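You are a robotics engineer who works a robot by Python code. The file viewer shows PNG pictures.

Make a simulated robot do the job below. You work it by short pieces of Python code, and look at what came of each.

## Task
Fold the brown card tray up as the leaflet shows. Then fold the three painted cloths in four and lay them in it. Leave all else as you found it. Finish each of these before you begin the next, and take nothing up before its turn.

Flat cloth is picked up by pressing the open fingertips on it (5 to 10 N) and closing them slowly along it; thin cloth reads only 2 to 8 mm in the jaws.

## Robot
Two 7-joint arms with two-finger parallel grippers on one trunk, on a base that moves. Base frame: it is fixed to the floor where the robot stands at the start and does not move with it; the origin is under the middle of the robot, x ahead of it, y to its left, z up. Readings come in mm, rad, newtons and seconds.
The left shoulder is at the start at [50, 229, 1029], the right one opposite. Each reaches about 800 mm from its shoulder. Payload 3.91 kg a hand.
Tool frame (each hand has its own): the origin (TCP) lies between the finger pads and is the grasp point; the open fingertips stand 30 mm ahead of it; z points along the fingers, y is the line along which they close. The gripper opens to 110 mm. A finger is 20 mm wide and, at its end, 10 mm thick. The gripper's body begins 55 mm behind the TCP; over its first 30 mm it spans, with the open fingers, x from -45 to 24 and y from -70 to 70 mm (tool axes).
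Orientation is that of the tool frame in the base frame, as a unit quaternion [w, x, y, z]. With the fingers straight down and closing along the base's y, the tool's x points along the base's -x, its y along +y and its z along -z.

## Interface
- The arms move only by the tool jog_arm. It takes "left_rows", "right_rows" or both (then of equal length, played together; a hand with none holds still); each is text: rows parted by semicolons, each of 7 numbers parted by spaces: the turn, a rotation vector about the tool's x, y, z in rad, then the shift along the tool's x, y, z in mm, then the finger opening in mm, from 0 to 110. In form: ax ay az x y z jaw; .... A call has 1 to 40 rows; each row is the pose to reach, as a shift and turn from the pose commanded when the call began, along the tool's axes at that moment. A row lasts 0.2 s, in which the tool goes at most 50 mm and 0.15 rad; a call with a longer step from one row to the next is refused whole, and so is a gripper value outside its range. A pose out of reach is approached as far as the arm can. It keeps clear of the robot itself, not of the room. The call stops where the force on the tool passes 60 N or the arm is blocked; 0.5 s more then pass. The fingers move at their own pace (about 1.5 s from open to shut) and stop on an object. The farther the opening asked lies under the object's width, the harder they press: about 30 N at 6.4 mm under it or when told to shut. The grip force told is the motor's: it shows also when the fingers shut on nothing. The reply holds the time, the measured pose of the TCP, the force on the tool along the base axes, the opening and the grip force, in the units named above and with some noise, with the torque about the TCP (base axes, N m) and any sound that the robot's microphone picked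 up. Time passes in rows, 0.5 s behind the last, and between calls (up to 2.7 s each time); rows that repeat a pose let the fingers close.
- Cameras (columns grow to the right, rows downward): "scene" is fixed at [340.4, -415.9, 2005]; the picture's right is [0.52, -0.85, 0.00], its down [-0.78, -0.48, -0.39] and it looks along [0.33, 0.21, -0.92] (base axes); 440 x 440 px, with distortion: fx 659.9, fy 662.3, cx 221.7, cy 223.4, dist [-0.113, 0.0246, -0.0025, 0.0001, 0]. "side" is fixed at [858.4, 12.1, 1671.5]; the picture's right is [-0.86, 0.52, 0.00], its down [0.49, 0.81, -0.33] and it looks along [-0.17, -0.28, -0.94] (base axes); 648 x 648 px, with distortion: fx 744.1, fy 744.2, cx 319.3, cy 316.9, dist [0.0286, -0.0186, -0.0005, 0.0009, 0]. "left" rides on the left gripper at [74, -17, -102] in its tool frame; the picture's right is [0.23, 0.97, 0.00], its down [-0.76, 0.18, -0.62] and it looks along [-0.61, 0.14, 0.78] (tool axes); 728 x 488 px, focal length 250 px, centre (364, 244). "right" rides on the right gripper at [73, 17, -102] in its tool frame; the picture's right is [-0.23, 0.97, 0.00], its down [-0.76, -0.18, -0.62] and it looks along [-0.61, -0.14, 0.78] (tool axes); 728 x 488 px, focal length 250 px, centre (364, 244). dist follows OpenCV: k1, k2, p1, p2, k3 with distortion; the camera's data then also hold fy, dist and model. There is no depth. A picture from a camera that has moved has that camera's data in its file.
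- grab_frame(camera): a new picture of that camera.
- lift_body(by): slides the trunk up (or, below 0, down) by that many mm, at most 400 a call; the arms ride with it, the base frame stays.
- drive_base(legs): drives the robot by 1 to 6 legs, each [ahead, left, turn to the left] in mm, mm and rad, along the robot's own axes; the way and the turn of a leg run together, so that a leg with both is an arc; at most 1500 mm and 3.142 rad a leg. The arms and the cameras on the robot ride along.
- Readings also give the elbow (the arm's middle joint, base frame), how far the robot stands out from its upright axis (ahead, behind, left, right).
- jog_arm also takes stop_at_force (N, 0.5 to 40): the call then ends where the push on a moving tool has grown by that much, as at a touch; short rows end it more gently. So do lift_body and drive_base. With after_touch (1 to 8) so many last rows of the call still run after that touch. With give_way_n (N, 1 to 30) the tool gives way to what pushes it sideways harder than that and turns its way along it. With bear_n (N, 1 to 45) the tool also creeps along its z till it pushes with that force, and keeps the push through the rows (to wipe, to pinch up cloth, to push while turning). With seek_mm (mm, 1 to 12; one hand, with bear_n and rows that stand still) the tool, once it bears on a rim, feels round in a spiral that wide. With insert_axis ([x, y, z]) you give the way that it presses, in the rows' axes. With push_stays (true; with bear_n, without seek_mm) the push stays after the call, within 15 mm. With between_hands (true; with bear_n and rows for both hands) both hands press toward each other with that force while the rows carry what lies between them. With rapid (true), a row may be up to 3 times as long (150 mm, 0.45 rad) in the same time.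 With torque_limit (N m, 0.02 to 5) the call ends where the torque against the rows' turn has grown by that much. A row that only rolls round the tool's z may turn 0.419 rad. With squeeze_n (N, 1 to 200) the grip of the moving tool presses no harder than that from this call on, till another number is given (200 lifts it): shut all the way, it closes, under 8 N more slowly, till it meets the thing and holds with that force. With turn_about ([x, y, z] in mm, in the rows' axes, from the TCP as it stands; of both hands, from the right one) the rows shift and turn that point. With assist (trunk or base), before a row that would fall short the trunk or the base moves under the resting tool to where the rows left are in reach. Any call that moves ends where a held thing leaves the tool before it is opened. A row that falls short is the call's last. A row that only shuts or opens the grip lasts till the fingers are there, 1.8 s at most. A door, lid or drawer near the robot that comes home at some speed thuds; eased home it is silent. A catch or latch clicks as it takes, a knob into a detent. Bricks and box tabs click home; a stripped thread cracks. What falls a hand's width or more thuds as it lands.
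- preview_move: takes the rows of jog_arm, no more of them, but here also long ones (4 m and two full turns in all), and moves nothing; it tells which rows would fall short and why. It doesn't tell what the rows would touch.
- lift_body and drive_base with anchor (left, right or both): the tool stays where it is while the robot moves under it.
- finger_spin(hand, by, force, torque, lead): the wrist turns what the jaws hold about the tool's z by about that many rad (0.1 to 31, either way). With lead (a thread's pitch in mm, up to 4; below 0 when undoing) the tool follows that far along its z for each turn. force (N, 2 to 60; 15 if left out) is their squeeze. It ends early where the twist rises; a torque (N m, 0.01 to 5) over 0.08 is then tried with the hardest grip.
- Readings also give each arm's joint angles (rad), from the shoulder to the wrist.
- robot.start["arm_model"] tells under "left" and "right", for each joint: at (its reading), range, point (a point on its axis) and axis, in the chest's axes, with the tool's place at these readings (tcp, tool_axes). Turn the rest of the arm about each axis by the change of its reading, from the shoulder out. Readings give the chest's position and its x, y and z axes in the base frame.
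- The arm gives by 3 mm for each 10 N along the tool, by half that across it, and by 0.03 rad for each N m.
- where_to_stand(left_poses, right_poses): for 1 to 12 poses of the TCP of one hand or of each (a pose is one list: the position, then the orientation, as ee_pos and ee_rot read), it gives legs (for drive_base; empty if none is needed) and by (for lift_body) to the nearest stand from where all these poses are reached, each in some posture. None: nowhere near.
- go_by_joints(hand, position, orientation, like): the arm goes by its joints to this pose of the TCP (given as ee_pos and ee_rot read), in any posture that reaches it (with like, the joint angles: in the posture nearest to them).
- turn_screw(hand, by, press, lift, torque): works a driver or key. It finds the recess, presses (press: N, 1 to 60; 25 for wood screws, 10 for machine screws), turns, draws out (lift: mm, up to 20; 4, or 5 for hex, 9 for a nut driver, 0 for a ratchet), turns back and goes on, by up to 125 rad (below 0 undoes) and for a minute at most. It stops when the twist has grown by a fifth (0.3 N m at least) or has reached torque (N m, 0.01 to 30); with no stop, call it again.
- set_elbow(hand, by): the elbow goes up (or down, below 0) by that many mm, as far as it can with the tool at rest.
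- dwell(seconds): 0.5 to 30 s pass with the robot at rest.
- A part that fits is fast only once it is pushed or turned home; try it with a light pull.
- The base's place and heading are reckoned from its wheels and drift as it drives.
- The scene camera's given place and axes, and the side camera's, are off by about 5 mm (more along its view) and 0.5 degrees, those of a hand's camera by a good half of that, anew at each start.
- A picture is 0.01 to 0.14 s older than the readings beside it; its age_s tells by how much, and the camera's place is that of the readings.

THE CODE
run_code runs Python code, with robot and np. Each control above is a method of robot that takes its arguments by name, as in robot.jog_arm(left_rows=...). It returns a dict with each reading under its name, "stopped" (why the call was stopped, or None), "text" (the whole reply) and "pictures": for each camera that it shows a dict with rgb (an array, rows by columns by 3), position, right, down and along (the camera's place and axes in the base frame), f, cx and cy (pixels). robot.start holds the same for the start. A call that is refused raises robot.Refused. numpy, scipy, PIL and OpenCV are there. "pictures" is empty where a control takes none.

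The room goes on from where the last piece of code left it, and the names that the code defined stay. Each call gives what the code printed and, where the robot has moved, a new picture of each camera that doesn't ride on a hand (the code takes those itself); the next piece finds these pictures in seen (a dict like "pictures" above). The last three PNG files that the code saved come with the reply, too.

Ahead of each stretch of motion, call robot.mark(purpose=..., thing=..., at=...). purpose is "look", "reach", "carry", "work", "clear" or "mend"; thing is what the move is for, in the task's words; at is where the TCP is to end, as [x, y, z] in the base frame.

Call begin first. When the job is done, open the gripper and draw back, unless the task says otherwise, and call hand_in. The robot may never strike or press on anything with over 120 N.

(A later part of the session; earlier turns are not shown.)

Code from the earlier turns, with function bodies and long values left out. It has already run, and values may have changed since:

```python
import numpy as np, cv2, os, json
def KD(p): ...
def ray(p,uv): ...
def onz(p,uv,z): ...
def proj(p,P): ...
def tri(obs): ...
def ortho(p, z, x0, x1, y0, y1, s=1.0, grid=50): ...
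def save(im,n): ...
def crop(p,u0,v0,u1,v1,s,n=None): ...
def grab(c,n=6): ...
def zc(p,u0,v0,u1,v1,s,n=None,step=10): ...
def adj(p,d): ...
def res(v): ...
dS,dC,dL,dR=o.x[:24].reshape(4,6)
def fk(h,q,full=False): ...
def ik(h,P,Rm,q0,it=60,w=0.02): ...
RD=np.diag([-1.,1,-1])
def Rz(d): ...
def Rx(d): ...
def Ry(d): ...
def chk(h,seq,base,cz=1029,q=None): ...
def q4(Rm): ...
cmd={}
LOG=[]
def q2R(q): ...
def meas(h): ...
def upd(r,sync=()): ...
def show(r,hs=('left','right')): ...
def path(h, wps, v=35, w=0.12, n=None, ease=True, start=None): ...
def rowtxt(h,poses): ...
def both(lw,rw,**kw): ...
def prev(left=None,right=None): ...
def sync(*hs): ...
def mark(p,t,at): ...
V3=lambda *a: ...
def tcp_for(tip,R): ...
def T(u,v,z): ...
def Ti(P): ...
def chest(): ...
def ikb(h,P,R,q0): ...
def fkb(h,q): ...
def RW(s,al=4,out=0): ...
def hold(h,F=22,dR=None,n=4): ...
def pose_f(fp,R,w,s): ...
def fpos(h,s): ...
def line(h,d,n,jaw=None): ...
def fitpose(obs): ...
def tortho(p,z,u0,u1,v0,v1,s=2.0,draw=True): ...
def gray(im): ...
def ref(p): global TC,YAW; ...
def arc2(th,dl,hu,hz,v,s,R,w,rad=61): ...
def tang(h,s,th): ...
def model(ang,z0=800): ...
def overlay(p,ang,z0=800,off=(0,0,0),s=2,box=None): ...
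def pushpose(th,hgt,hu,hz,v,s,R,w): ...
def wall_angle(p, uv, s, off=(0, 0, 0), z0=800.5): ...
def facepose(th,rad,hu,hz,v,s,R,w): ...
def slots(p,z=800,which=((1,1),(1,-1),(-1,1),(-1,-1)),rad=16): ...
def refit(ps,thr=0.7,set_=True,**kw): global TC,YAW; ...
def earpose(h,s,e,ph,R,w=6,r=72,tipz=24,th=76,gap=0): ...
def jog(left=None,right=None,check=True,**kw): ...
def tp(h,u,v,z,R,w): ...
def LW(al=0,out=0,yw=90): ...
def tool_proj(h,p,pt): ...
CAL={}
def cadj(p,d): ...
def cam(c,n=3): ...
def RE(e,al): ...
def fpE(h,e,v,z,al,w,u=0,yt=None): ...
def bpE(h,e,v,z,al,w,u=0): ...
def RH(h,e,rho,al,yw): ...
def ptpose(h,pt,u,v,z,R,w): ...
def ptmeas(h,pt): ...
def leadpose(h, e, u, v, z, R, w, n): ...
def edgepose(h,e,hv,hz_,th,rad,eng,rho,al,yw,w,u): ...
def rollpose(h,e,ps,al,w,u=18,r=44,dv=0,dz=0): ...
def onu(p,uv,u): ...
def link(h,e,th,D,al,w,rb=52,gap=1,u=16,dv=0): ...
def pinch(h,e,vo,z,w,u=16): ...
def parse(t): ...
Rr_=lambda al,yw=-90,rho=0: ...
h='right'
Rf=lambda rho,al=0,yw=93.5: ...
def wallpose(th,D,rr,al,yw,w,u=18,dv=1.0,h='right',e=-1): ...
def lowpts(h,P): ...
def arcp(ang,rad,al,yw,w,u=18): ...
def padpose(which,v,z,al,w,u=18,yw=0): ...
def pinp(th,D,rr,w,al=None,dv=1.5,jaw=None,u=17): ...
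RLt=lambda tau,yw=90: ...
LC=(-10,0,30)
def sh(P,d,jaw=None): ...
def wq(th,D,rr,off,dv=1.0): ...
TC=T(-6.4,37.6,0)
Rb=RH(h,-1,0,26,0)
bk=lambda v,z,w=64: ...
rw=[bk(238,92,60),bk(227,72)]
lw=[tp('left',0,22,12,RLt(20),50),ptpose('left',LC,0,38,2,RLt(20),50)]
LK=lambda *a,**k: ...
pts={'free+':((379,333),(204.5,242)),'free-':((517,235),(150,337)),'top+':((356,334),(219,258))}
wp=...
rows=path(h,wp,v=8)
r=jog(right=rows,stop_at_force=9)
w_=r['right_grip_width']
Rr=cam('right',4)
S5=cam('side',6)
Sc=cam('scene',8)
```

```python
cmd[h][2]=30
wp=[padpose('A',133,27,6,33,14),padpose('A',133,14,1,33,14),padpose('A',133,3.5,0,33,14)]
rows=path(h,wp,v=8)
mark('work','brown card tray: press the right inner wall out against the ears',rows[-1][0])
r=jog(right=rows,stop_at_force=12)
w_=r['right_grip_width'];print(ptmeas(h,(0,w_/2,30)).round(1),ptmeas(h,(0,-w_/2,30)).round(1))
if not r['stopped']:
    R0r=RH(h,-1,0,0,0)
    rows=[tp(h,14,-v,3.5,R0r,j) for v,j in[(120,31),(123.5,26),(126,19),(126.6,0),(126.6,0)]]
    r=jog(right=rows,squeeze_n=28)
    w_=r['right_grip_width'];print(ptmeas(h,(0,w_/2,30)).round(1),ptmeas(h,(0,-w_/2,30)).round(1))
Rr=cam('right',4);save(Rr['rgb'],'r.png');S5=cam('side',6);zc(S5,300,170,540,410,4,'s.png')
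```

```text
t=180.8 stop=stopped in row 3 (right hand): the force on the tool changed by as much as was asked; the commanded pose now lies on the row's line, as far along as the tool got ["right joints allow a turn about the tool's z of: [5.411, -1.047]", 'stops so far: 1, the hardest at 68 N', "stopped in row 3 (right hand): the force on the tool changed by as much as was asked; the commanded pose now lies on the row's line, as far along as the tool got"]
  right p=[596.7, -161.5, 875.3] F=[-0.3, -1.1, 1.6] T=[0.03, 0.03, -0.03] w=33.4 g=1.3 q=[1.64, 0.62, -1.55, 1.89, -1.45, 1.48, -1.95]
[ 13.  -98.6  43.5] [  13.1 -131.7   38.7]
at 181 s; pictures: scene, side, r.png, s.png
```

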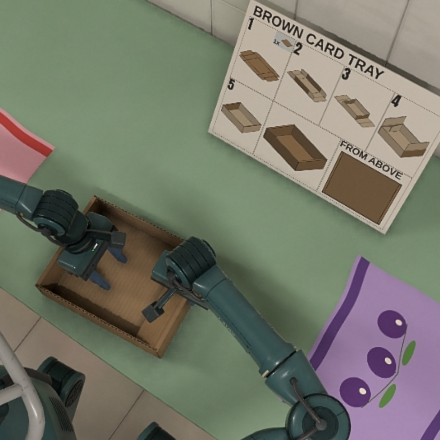

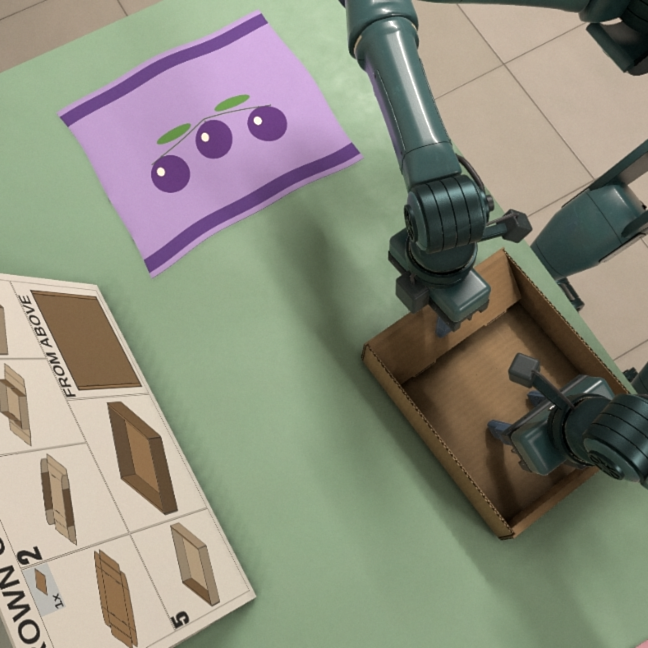

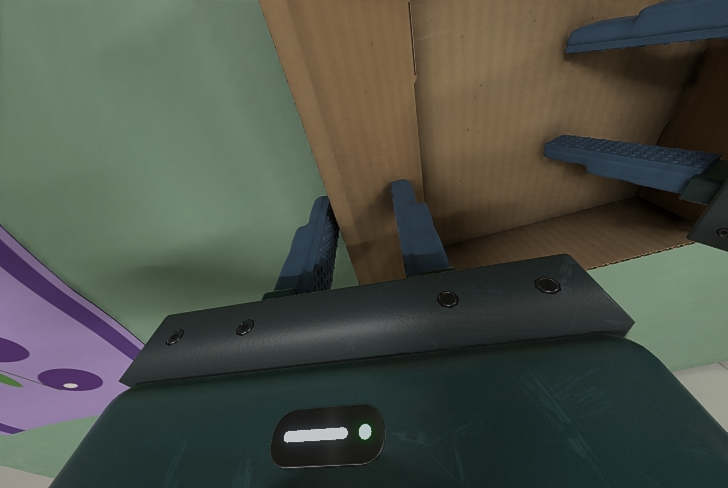

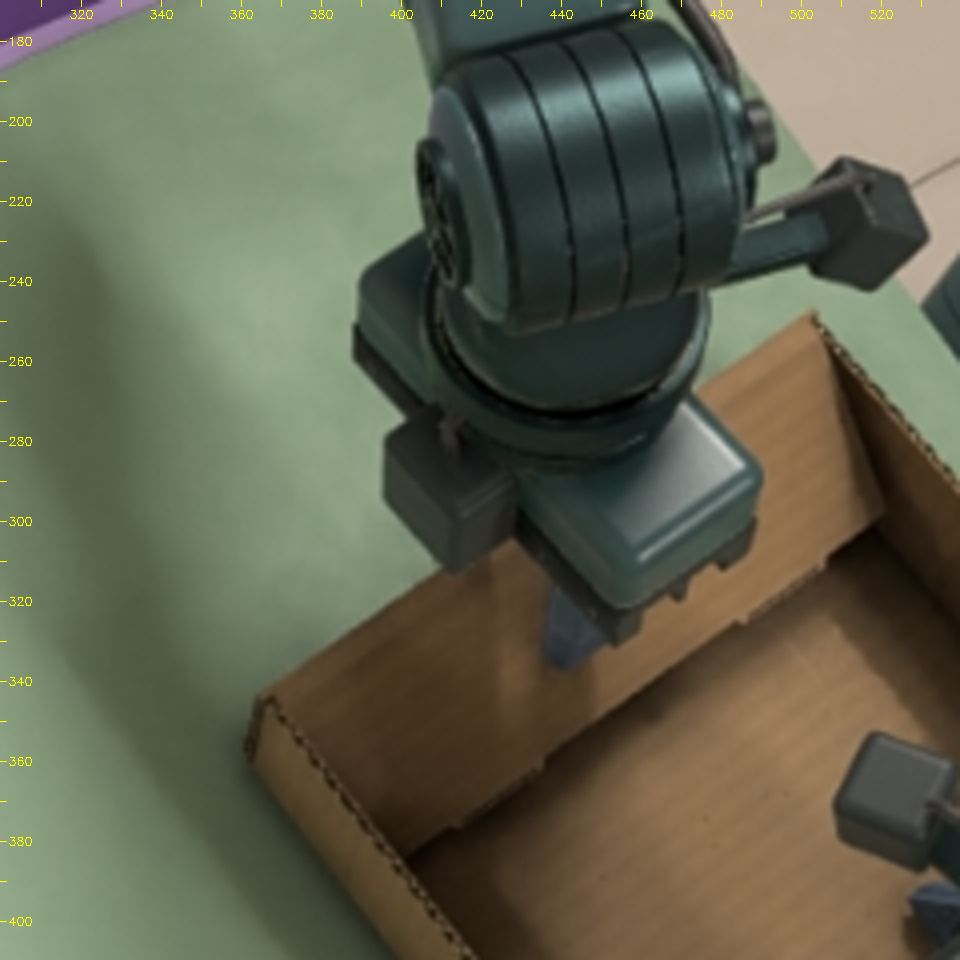

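```python
cmd[h][2]=33
wp=[padpose('A',133,29,5,44,14),padpose('A',133,22,3,39,14),padpose('A',133,16,1,33,14),padpose('A',133,9,0,32,14),padpose('A',133,3.5,0,33,14)]
rows=path(h,wp,n=8)
mark('work','brown card tray: press the right inner wall out against the ears',rows[-1][0])
r=jog(right=rows,stop_at_force=20)
w_=r['right_grip_width'];print(ptmeas(h,(0,w_/2,30)).round(1),ptmeas(h,(0,-w_/2,30)).round(1))
Rr=cam('right',4);save(Rr['rgb'],'r.png');S5=cam('side',6);zc(S5,300,170,540,410,4,'s.png')
```

```text
t=183.0 stop=None ["right joints allow a turn about the tool's z of: [4.887, -1.047]", 'stops so far: 1, the hardest at 68 N']
  right p=[598.4, -158.9, 840.6] F=[0.7, -1.9, 5.6] T=[0.17, 0.03, -0.01] w=32.2 g=2.7 q=[1.62, 0.53, -1.64, 1.85, -1.54, 1.53, -1.89]
[  14.9 -101.1    6. ] [  14.9 -133.3    6.2]
at 183 s; pictures: scene, side, r.png, s.png
```

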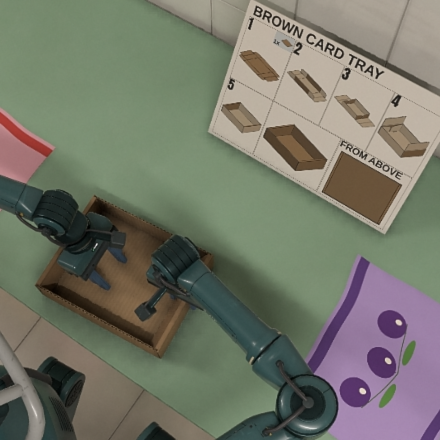

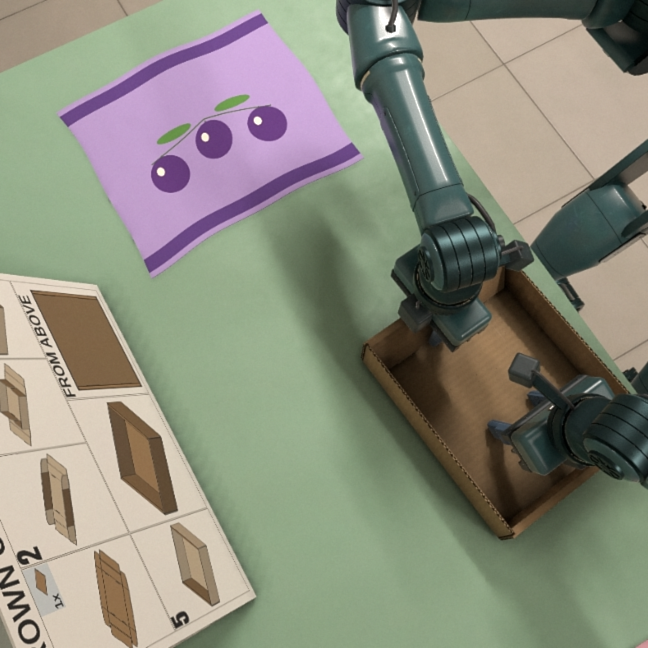

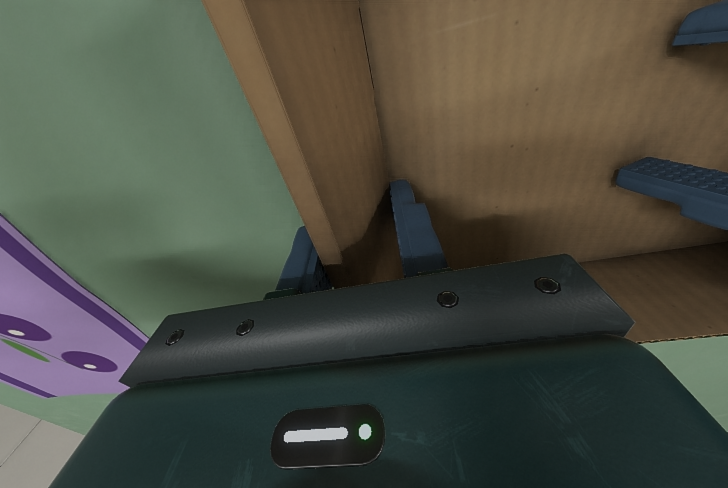

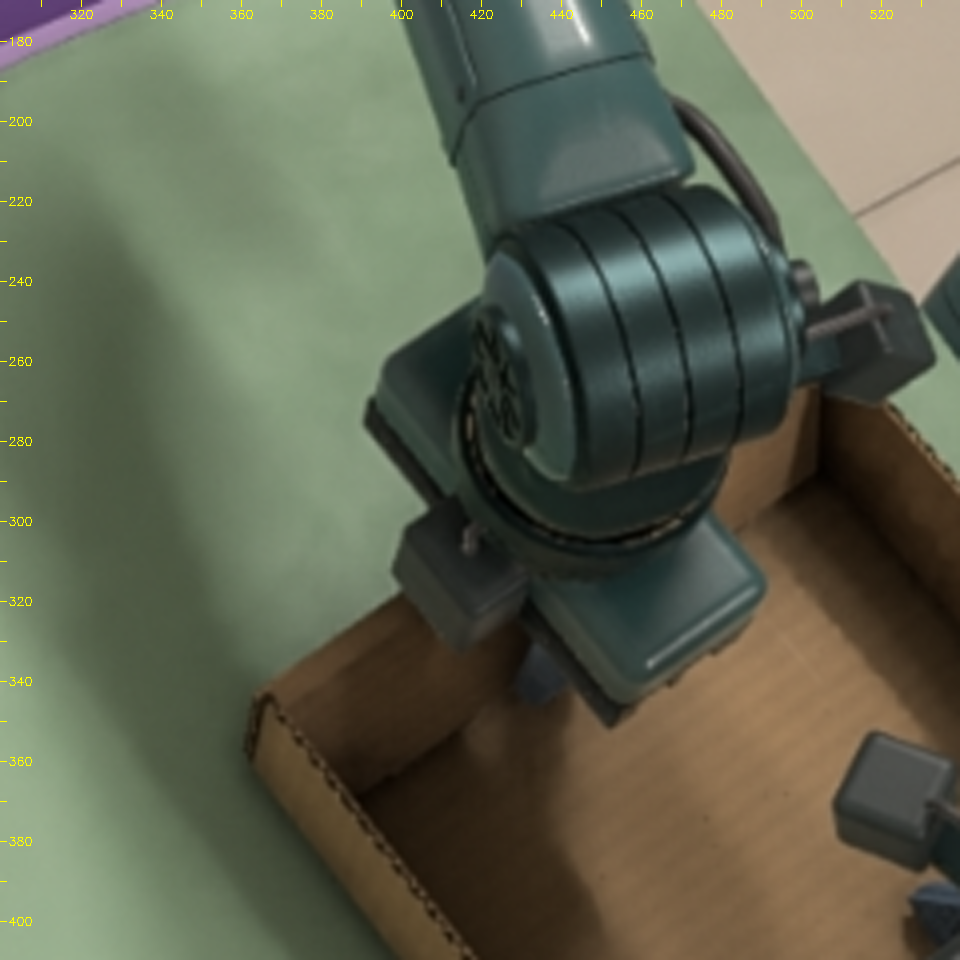

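```python
R0r=RH(h,-1,0,0,0)
rows=[tp(h,14,-v,4,R0r,j) for v,j in[(120,30),(123.5,25),(126,19),(126.8,12),(126.8,0),(126.8,0)]]
mark('work','brown card tray: press the right inner wall out against the ears',rows[-1][0])
r=jog(right=rows,squeeze_n=28)
w_=r['right_grip_width'];print(ptmeas(h,(0,w_/2,30)).round(1),ptmeas(h,(0,-w_/2,30)).round(1),r['left_ft_force'])
Rr=cam('right',4);save(Rr['rgb'],'r.png');S5=cam('side',6);zc(S5,300,170,540,410,4,'s.png')
```

```text
t=184.9 stop=None ["right joints allow a turn about the tool's z of: [4.887, -1.047]", 'stops so far: 1, the hardest at 68 N']
  right p=[599.0, -169.8, 840.7] F=[-1.7, -3.4, 6.2] T=[0.12, -0.03, -0.01] w=8.8 g=27.9 q=[1.62, 0.56, -1.63, 1.86, -1.54, 1.53, -1.91]
[  14.6 -123.6    6.2] [  14.6 -132.4    6.2] [-1.0, 4.1, 22.8]
at 185 s; pictures: scene, side, r.png, s.png
```

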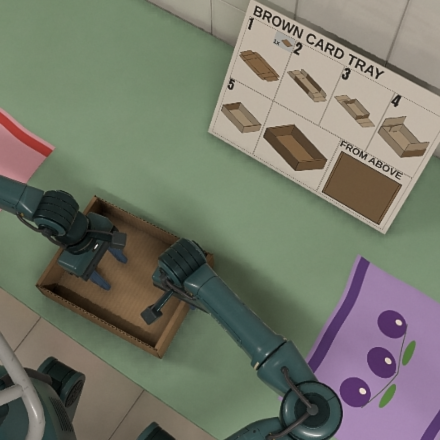

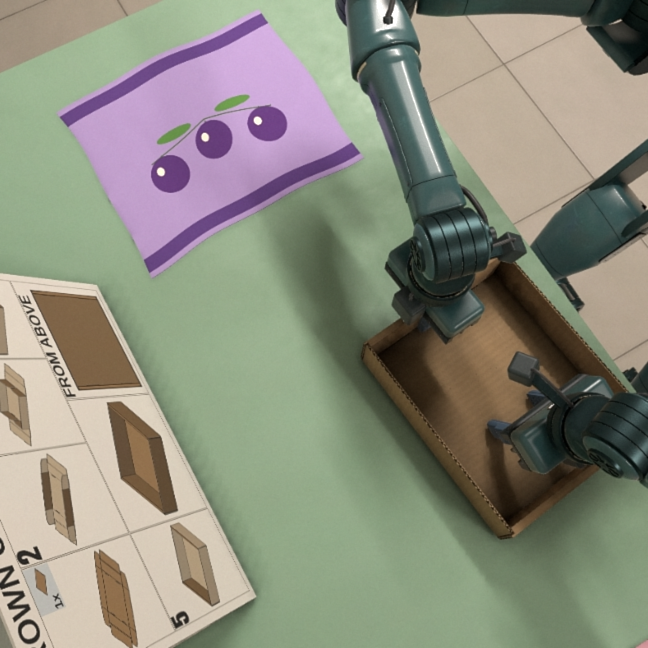

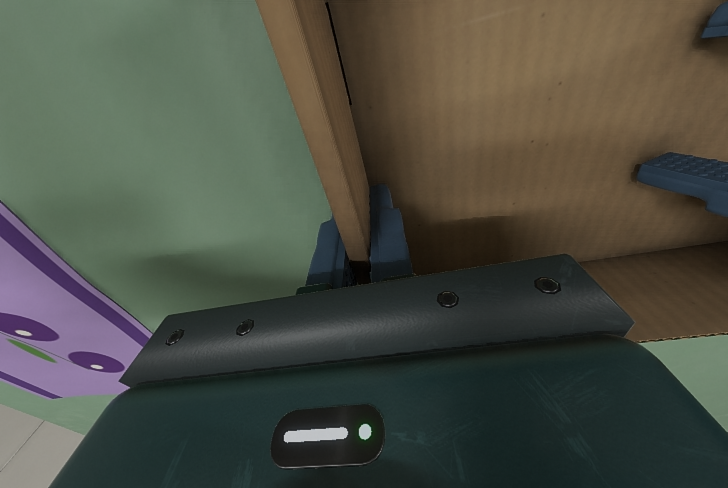

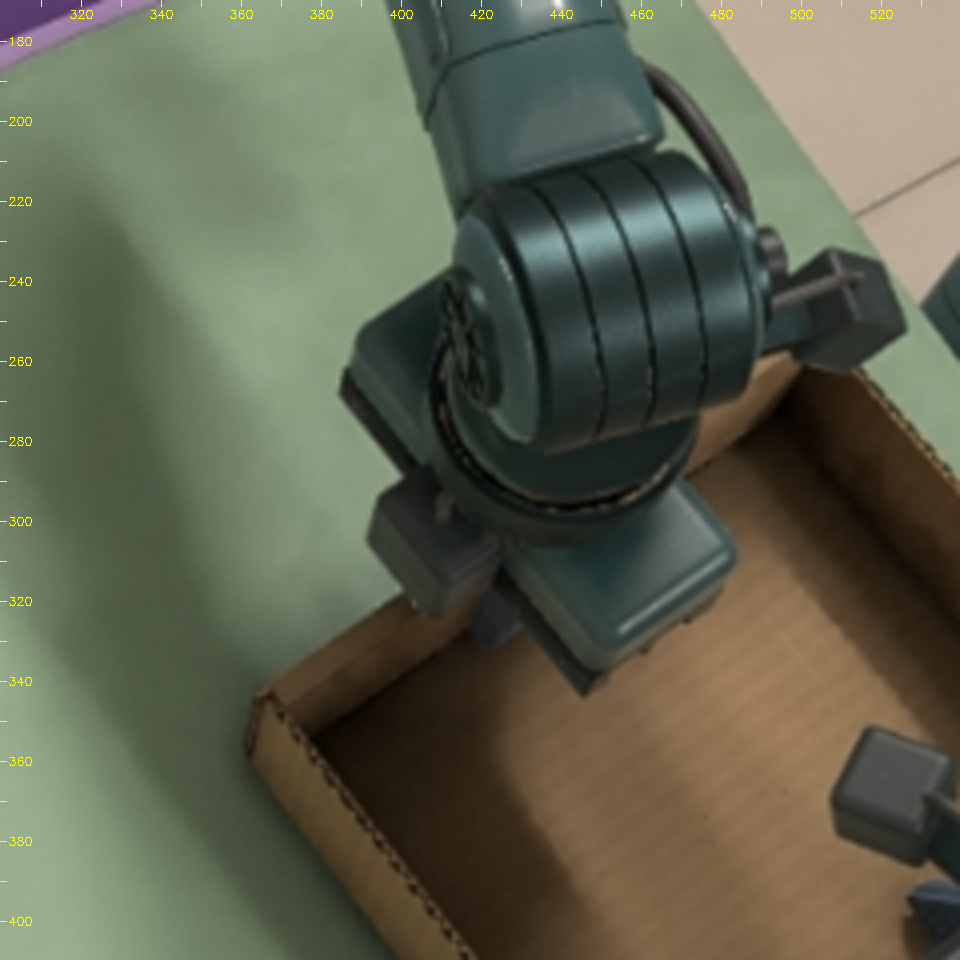

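```python
rows=[tp(h,14,-127.3,5,R0r,19)]
rows+=path(h,[tp(h,14,-127,45,R0r,19),tp(h,10,-126.5,75,R0r,17),tp(h,2,-125,75,R0r,0)],v=28,start=rows[0])
mark('work','brown card tray: press the right inner wall down into its slots',tp(h,2,-125,63,R0r,0)[0])
r=jog(right=rows)
r=jog(right=line(h,(0,0,-14),7),stop_at_force=6)
print(ptmeas(h,(0,0,30)))
Rr=cam('right',4);save(Rr['rgb'],'r.png')
```

```text
t=186.4 stop=None ["right joints allow a turn about the tool's z of: [5.411, -1.047]", 'stops so far: 1, the hardest at 68 N']
  right p=[587.4, -167.4, 909.5] F=[0.3, -0.1, 0.2] T=[0.01, 0.03, -0.02] w=0.0 g=20.5 q=[1.73, 0.56, -1.54, 1.88, -1.41, 1.65, -1.88]
t=188.6 stop=stopped in row 7 (right hand): the force on the tool changed by as much as was asked; the commanded pose now lies on the row's line, as far along as the tool got ["right joints allow a turn about the tool's z of: [4.887, -1.047]", 'heard: click, click', 'stops so far: 1, the hardest at 68 N', "stopped in row 7 (right hand): the force on the tool changed by as much as was asked; the commanded pose now lies on the row's line, as far along as the tool got"]
  right p=[587.2, -167.8, 899.2] F=[-0.9, 0.7, 1.8] T=[0.0, 0.01, 0.0] w=0.0 g=19.8 q=[1.71, 0.56, -1.55, 1.89, -1.43, 1.63, -1.88]
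[   2.94875052 -125.191113     64.70060037]
at 189 s; pictures: scene, side, r.png
```

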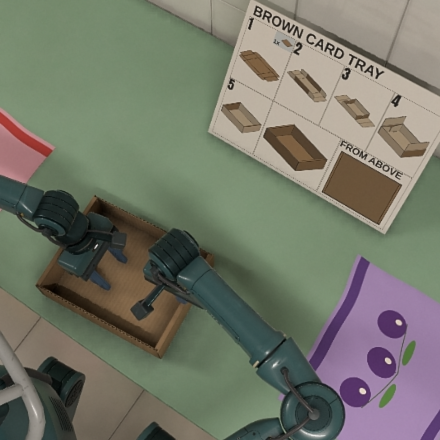

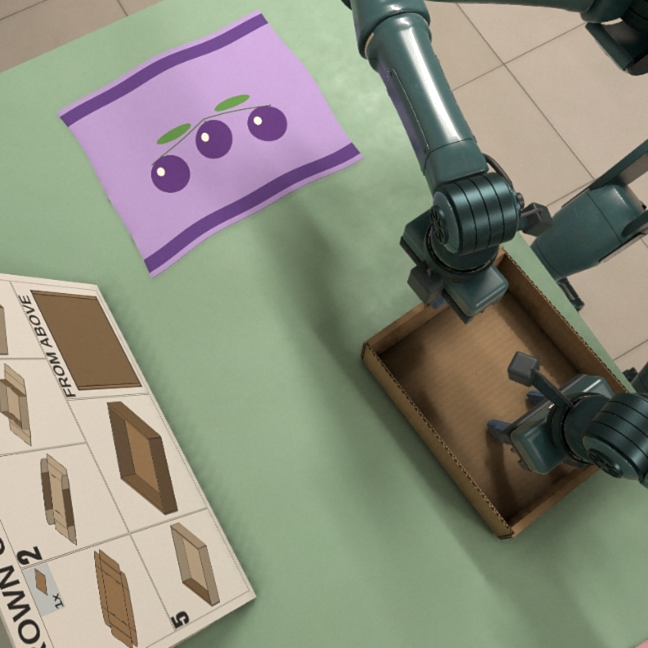

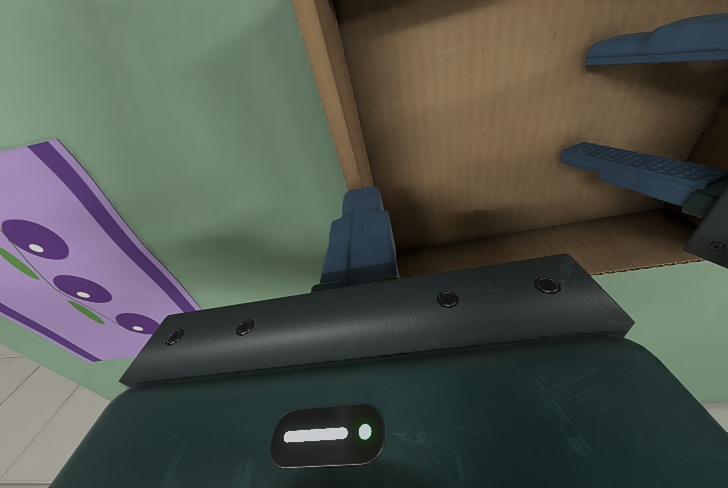

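```python
print(r['text'])
S5=cam('side',8);Sc=cam('scene',8)
save(ortho(S5,798.5,400,950,-800,-300,1.8),'s.png')
print(CAL.keys())
for i,t in enumerate(LOG[:8]):
    for l in t.split('\n'):
        if l.startswith(('robot x','stands','stopped')): print(i,l)
```

```text
time: 188.6
left_ee_pos: [569.5, -4.9, 832.2]
left_ee_rot: [0.118, 0.721, -0.67, 0.128]
left_ft_force: [-1.1, 2.9, 20.9]
left_still pressing with: 22
left_torque: [0.06, 0.37, -0.06]
left_grip_width: 50.2
left_finger_force: 0.4
left_joint angles: [1.752, 0.705, -1.854, 2.047, -1.449, 1.018, -0.209]
left_elbow: [472.0, 339.1, 1071.0]
right_ee_pos: [587.2, -167.8, 899.2]
right_ee_rot: [-0.001, -0.037, 0.999, -0.003]
right_ft_force: [-0.9, 0.7, 1.8]
right_torque: [0.0, 0.01, 0.0]
right_grip_width: 0.0
right_finger_force: 19.8
right_joint angles: [1.709, 0.562, -1.55, 1.887, -1.429, 1.63, -1.88]
right_elbow: [499.0, -453.1, 1070.1]
right joints allow a turn about the tool's z of: [4.887, -1.047]
trunk travel left (down, up): [-252.0, 251.0]
robot x, y, heading: [179.0, -79.5, 0.001]
stands out: [460.0, 300.0, 480.0, 430.0]
chest position: [176.6, -77.3, 1031.2]
chest axes: [[1.0, 0.0035, 0.0016], [-0.0035, 1.0, -0.0001], [-0.0016, 0.0001, 1.0]]
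heard: click, click
stops so far: 1, the hardest at 68 N
stopped in row 7 (right hand): the force on the tool changed by as much as was asked; the commanded pose now lies on the row's line, as far along as the tool got
dict_keys(['left', 'right'])
0 robot x, y, heading: [-0.9, 0.3, 0.002]
0 stands out: [460.0, 300.0, 400.0, 570.0]
1 robot x, y, heading: [173.0, -79.2, 0.007]
1 stands out: [460.0, 300.0, 400.0, 570.0]
2 robot x, y, heading: [173.5, -79.4, 0.007]
2 stands out: [560.0, 300.0, 360.0, 570.0]
3 robot x, y, heading: [173.5, -79.4, 0.007]
3 stands out: [560.0, 300.0, 350.0, 570.0]
4 robot x, y, heading: [173.5, -79.4, 0.007]
4 stands out: [560.0, 300.0, 350.0, 570.0]
5 robot x, y, heading: [173.5, -79.4, 0.007]
5 stands out: [480.0, 300.0, 480.0, 570.0]
6 robot x, y, heading: [173.5, -79.4, 0.007]
6 stands out: [480.0, 300.0, 480.0, 570.0]
7 robot x, y, heading: [173.5, -79.4, 0.007]
7 stands out: [540.0, 300.0, 480.0, 460.0]
at 189 s; pictures: s.png
```

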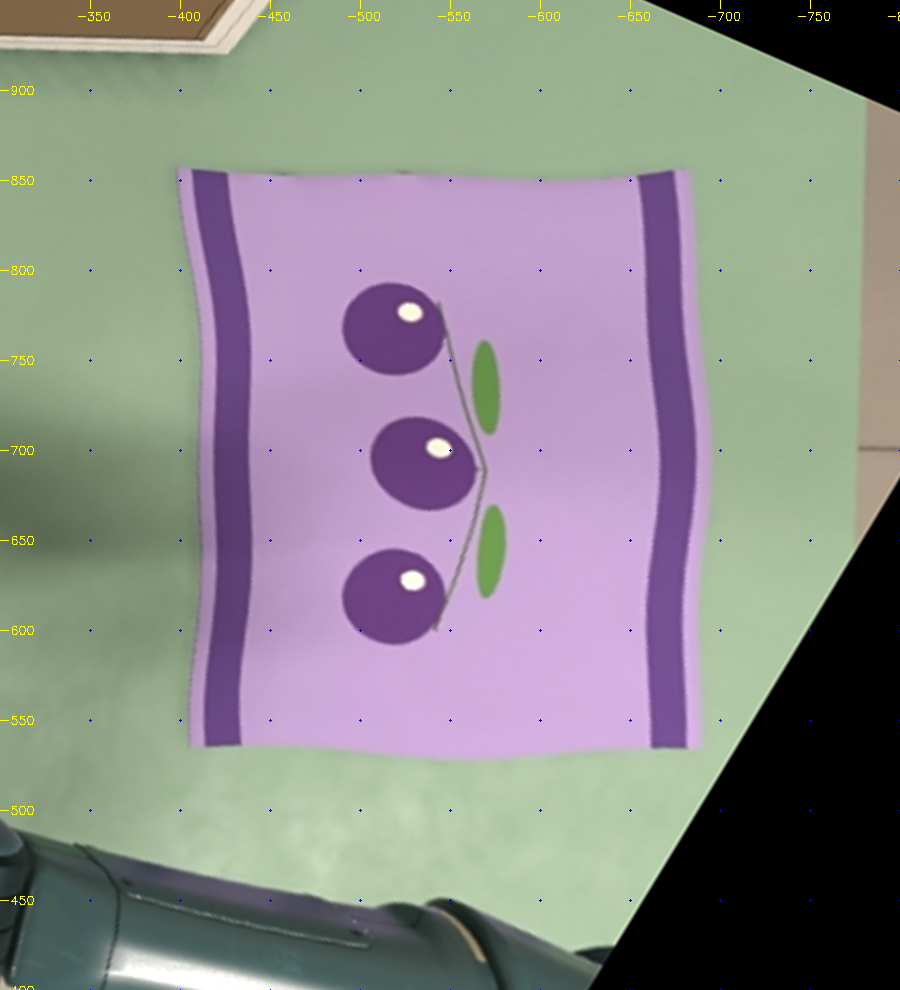

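```python
def handcam(hh,p,R):
    c=V3(74,-17,-102) if hh=='left' else V3(73,17,-102)
    s=1 if hh=='left' else -1
    ax=np.array([[0.23*s,0.97,0],[-0.76,0.18*s,-0.62],[-0.61,0.14*s,0.78]])
    return lambda uv,z:(lambda d,o:o+d*(z-o[2])/d[2])(R@(ax.T@V3((uv[0]-364)/250,(uv[1]-244)/250,1)),p+R@c)
f=handcam('left',V3(588.4,-221.7,906.5),RLt(28))
for uv in[(683,170),(658,229),(728,166),(728,232),(510,300),(590,60)]: print(uv,f(uv,0).round(0),f(uv,400).round(0))
f=handcam('right',V3(600.7,-359.2,872.5),RH('right',-1,-1,0,-93.5))
for uv in[(30,205),(82,252),(0,215),(0,310)]: print(uv,f(uv,0).round(0),f(uv,400).round(0))
L=cam('left',3);Rr=cam('right',3);save(L['rgb'],'l.png');save(Rr['rgb'],'r.png')
s0=robot.start['pictures'];save(np.hstack([s0['left']['rgb'],s0['right']['rgb']]),'s.png')
```

```text
(683, 170) [-885. -779.    0.] [-307. -569.  400.]
(658, 229) [-902. -500.    0.] [-317. -398.  400.]
(728, 166) [-1110.  -865.     0.] [-444. -622.  400.]
(728, 232) [-1297.  -592.     0.] [-559. -455.  400.]
(510, 300) [-301.   15.    0.] [ 51. -83. 400.]
(590, 60) [ -233. -1031.     0.] [  93. -724.  400.]
(30, 205) [-888. -505.    0.] [-271. -415.  400.]
(82, 252) [-907. -773.    0.] [-283. -573.  400.]
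(0, 215) [-1064.  -515.     0.] [-375. -421.  400.]
(0, 310) [-1778. -1037.    -0.] [-796. -729.  400.]
at 189 s; pictures: l.png, r.png, s.png
```

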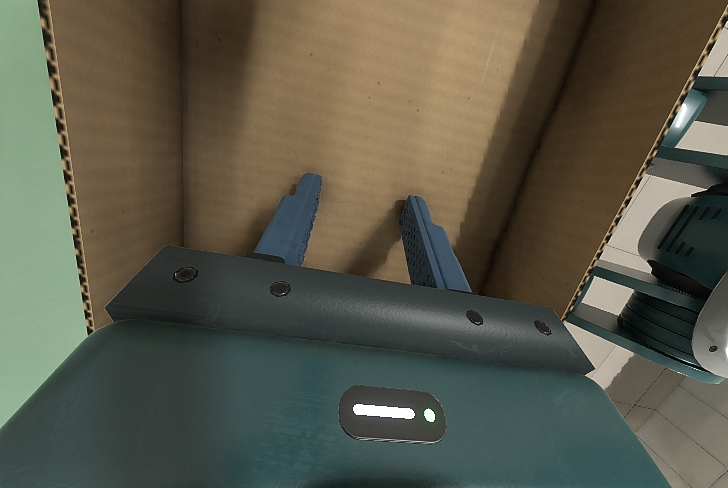

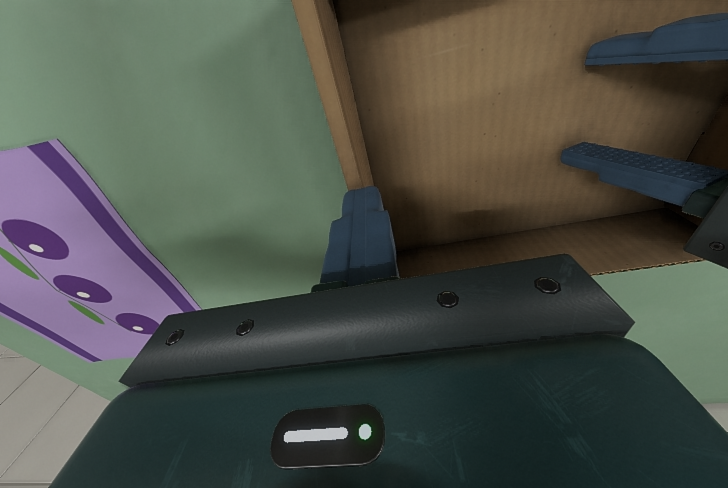

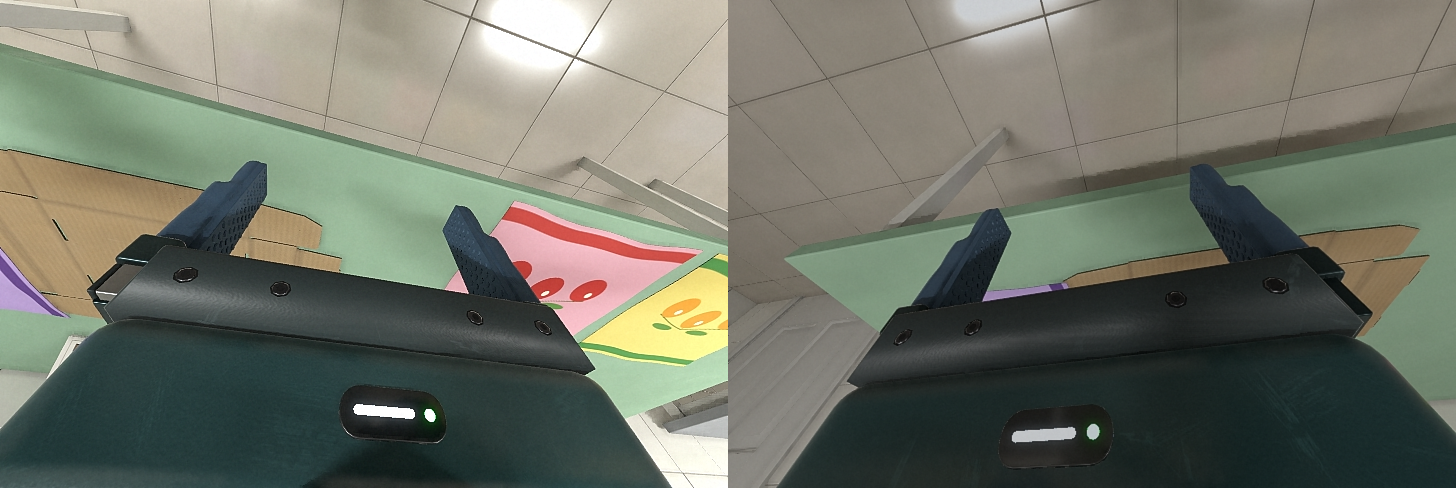

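```python
for c,uv in[('right',(275,135)),('left',(583,162)),('left',(128,25)),('left',(650,183))]:
    print(c,uv,onz(s0[c],uv,0).round(0))
save(np.hstack([cv2.resize(s0['scene']['rgb'],(648,648)),s0['side']['rgb']]),'s.png')
def P7(p,R): return list(map(float,p))+list(map(float,q4(R)))
for yl,yr,nm in[(0,0,'yaw0'),(90,-90,'yaw90')]:
  for tilt in(0,15):
    Rl_=Ry(-tilt)@Rz(yl)@RD;Rr2=Ry(-tilt)@Rz(yr)@RD
    o=robot.where_to_stand(left_poses=[P7(tcp_for(V3(845,-415,798),Rl_),Rl_),P7(tcp_for(V3(545,-415,805),Rl_),Rl_)],right_poses=[P7(tcp_for(V3(845,-668,798),Rr2),Rr2),P7(tcp_for(V3(545,-668,805),Rr2),Rr2)])
    print(nm,tilt,(Rl_[:,2]).round(2),o['text'])
```

```text
right (275, 135) [ 482. -712.    0.]
left (583, 162) [ 505. 1080.    0.]
left (128, 25) [ 466. -701.    0.]
left (650, 183) [ 516. 1460.    0.]
yaw0 0 [ 0.  0. -1.] legs: [[75.0, -375.0, 0.0]]
by: 0.0
yaw0 15 [ 0.26  0.   -0.97] legs: [[75.0, -300.0, 0.0], [0.0, 0.0, -0.262]]
by: 0.0
yaw90 0 [ 0.  0. -1.] legs: [[75.0, -375.0, 0.0]]
by: 0.0
yaw90 15 [ 0.26  0.   -0.97] legs: [[75.0, -300.0, 0.0], [0.0, 0.0, -0.262]]
by: 0.0
at 189 s; pictures: scene, side, s.png
```

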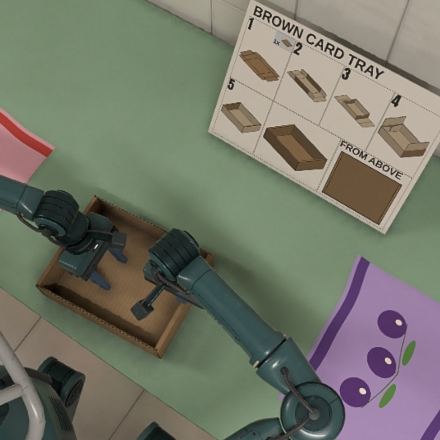

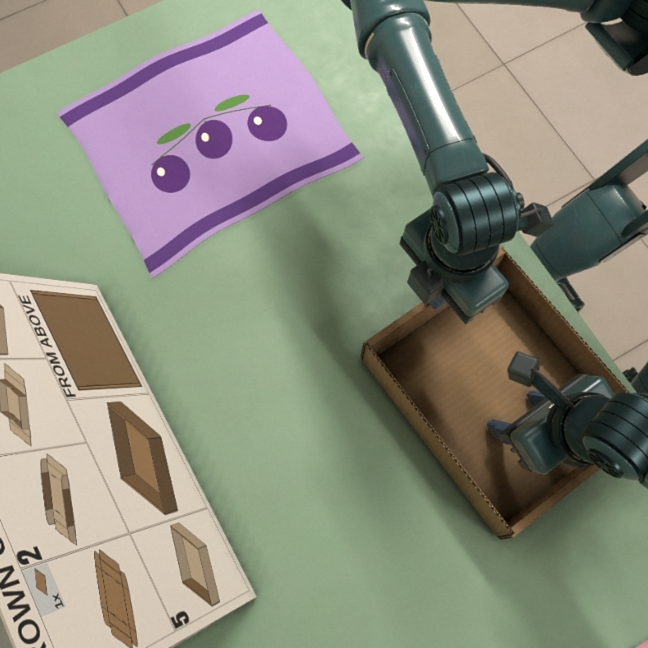

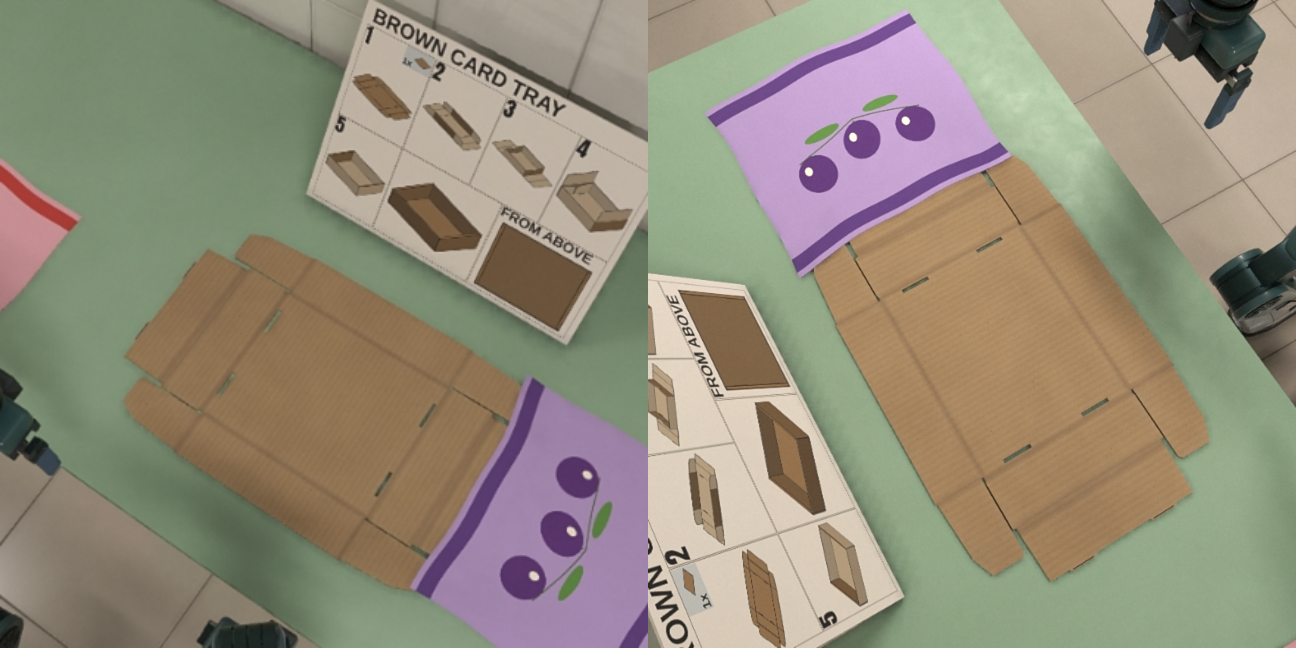

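```python
a=zc(s0['side'],540,210,648,350,5);b=zc(s0['scene'],120,400,220,440,8)
im=np.zeros((700,1360,3),np.uint8);im[:700,:540]=a;im[:320,550:1350]=b;save(im,'s.png')
X,e=tri([(adj(s0['side'],dS),(590,292)),(adj(s0['scene'],dC),(168,438))]);print(X.round(0),e)
print(robot.start['text'])
```

```text
[ 346. -185.  636.] [77.8, 77.8]
time: 0.0
left_ee_pos: [413.3, 62.8, 975.0]
left_ee_rot: [-0.002, -0.003, 1.0, 0.002]
left_ft_force: [0.0, 0.0, 0.0]
left_torque: [0.0, 0.0, 0.0]
left_grip_width: 110.0
left_finger_force: 0.1
left_joint angles: [1.881, 0.447, -1.513, 1.745, -1.257, 1.712, -1.81]
left_elbow: [324.0, 345.2, 1118.1]
right_ee_pos: [356.0, -322.0, 950.9]
right_ee_rot: [0.003, 0.001, 1.0, 0.002]
right_ft_force: [0.0, 0.0, 0.0]
right_torque: [0.0, 0.0, 0.0]
right_grip_width: 110.0
right_finger_force: 0.0
right_joint angles: [-0.291, 2.072, 0.452, 2.101, -1.098, 1.424, -2.457]
right_elbow: [112.1, -497.0, 1174.1]
trunk travel left (down, up): [-249.0, 254.0]
robot x, y, heading: [-0.9, 0.3, 0.002]
stands out: [460.0, 300.0, 400.0, 570.0]
chest position: [-0.0, -0.1, 1029.0]
chest axes: [[1.0, 0.0, 0.0], [0.0, 1.0, 0.0], [0.0, 0.0, 1.0]]
at 189 s; pictures: s.png
```

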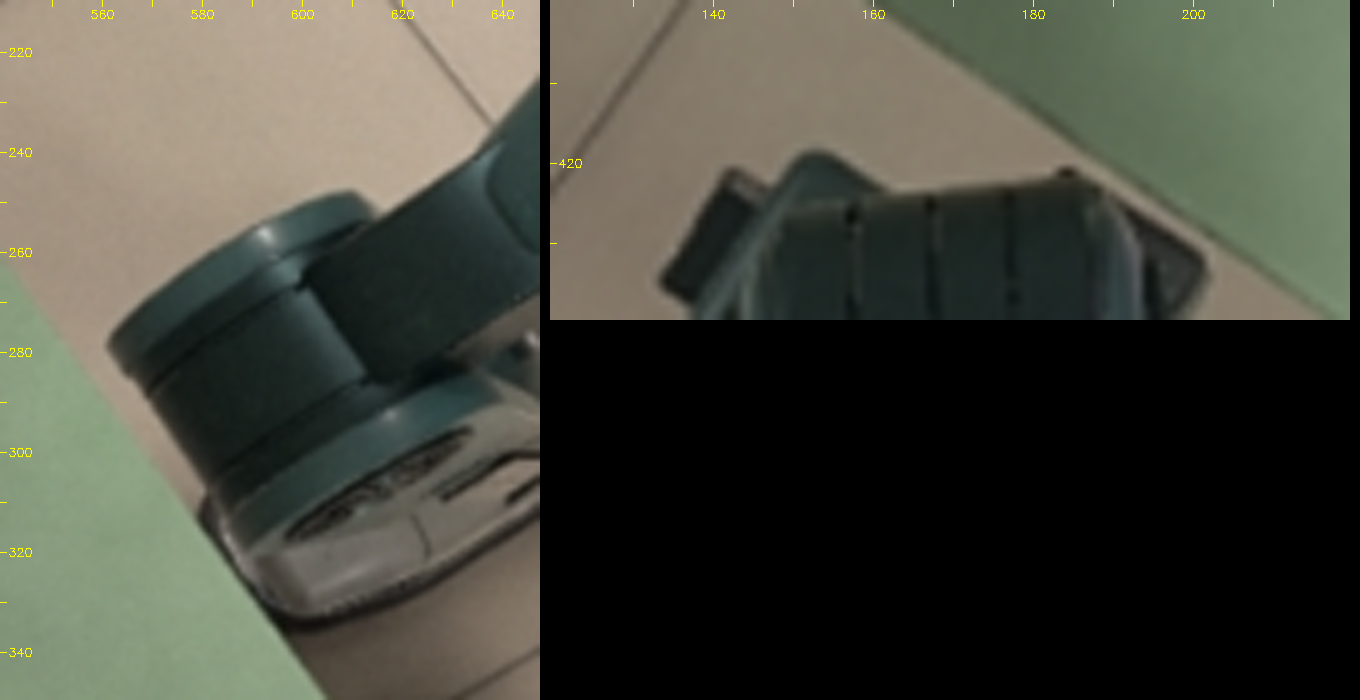

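```python
RY=lambda yw,tilt=0: Ry(-tilt)@Rz(yw)@RD     # tilt>0: fingers point ahead (+x)
pl=meas('left')[0];pr=meas('right')[0]
lw=[(pl+V3(3,4,55),RLt(15),44),(pl+V3(40,-5,112),RLt(6),36),(V3(715,-44,950),RY(90),30)]
rw=[(pr+V3(5,-8,25),Rz(-8)@meas('right')[1],6),(V3(715,-297,940),RY(-90),30)]
mark('reach','purple cloth: far corners',V3(842,-415,830))
r=jog(**both(lw,rw,v=34,w=0.14),squeeze_n=200)
S6=cam('side',6);Sc6=cam('scene',8)
r=robot.drive_base(legs=[[66,-371,0]]);upd(r,('left','right'));show(r);print(r['robot x, y, heading'],r['chest position'])
L=cam('left',4);Rr=cam('right',4);save(np.vstack([L['rgb'],Rr['rgb']]),'l.png')
save(np.hstack([zc(S6,340,220,648,560,2),zc(Sc6,20,180,240,380,3)[:680].repeat(1,0) if False else np.zeros((680,1,3),np.uint8)]),'s.png');zc(Sc6,20,180,240,380,4,'sc.png')
```

```text
! left off by [-0.3 -1.9 -9.6]
t=192.1 stop=None ["left joints allow a turn about the tool's z of: [2.269, -3.84]", "right joints allow a turn about the tool's z of: [3.84, -2.094]", 'stops so far: 1, the hardest at 68 N']
  left p=[714.7, -45.9, 940.4] F=[-0.5, 0.0, -0.2] T=[0.0, -0.06, 0.0] w=31.1 g=0.1 q=[1.89, 0.16, -1.78, 1.14, -1.23, 1.57, -0.63]
  right p=[715.2, -296.8, 940.6] F=[0.2, 0.1, 0.4] T=[-0.02, 0.03, 0.0] w=30.5 g=0.0 q=[1.79, 0.66, -1.61, 1.37, -1.42, 1.71, -0.84]
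t=195.8 stop=None ['stops so far: 1, the hardest at 68 N']
  left p=[782.2, -417.6, 939.9] F=[-0.4, -0.2, -0.2] T=[0.02, -0.05, 0.01] w=31.1 g=0.1 q=[1.89, 0.16, -1.78, 1.14, -1.23, 1.57, -0.63]
  right p=[782.3, -668.8, 940.4] F=[0.2, -0.4, 0.2] T=[0.02, 0.02, -0.01] w=30.5 g=0.0 q=[1.79, 0.66, -1.61, 1.37, -1.42, 1.71, -0.84]
[246.6, -447.0, -0.005] [245.0, -448.2, 1031.3]
at 196 s; pictures: scene, side, l.png, s.png, sc.png
```

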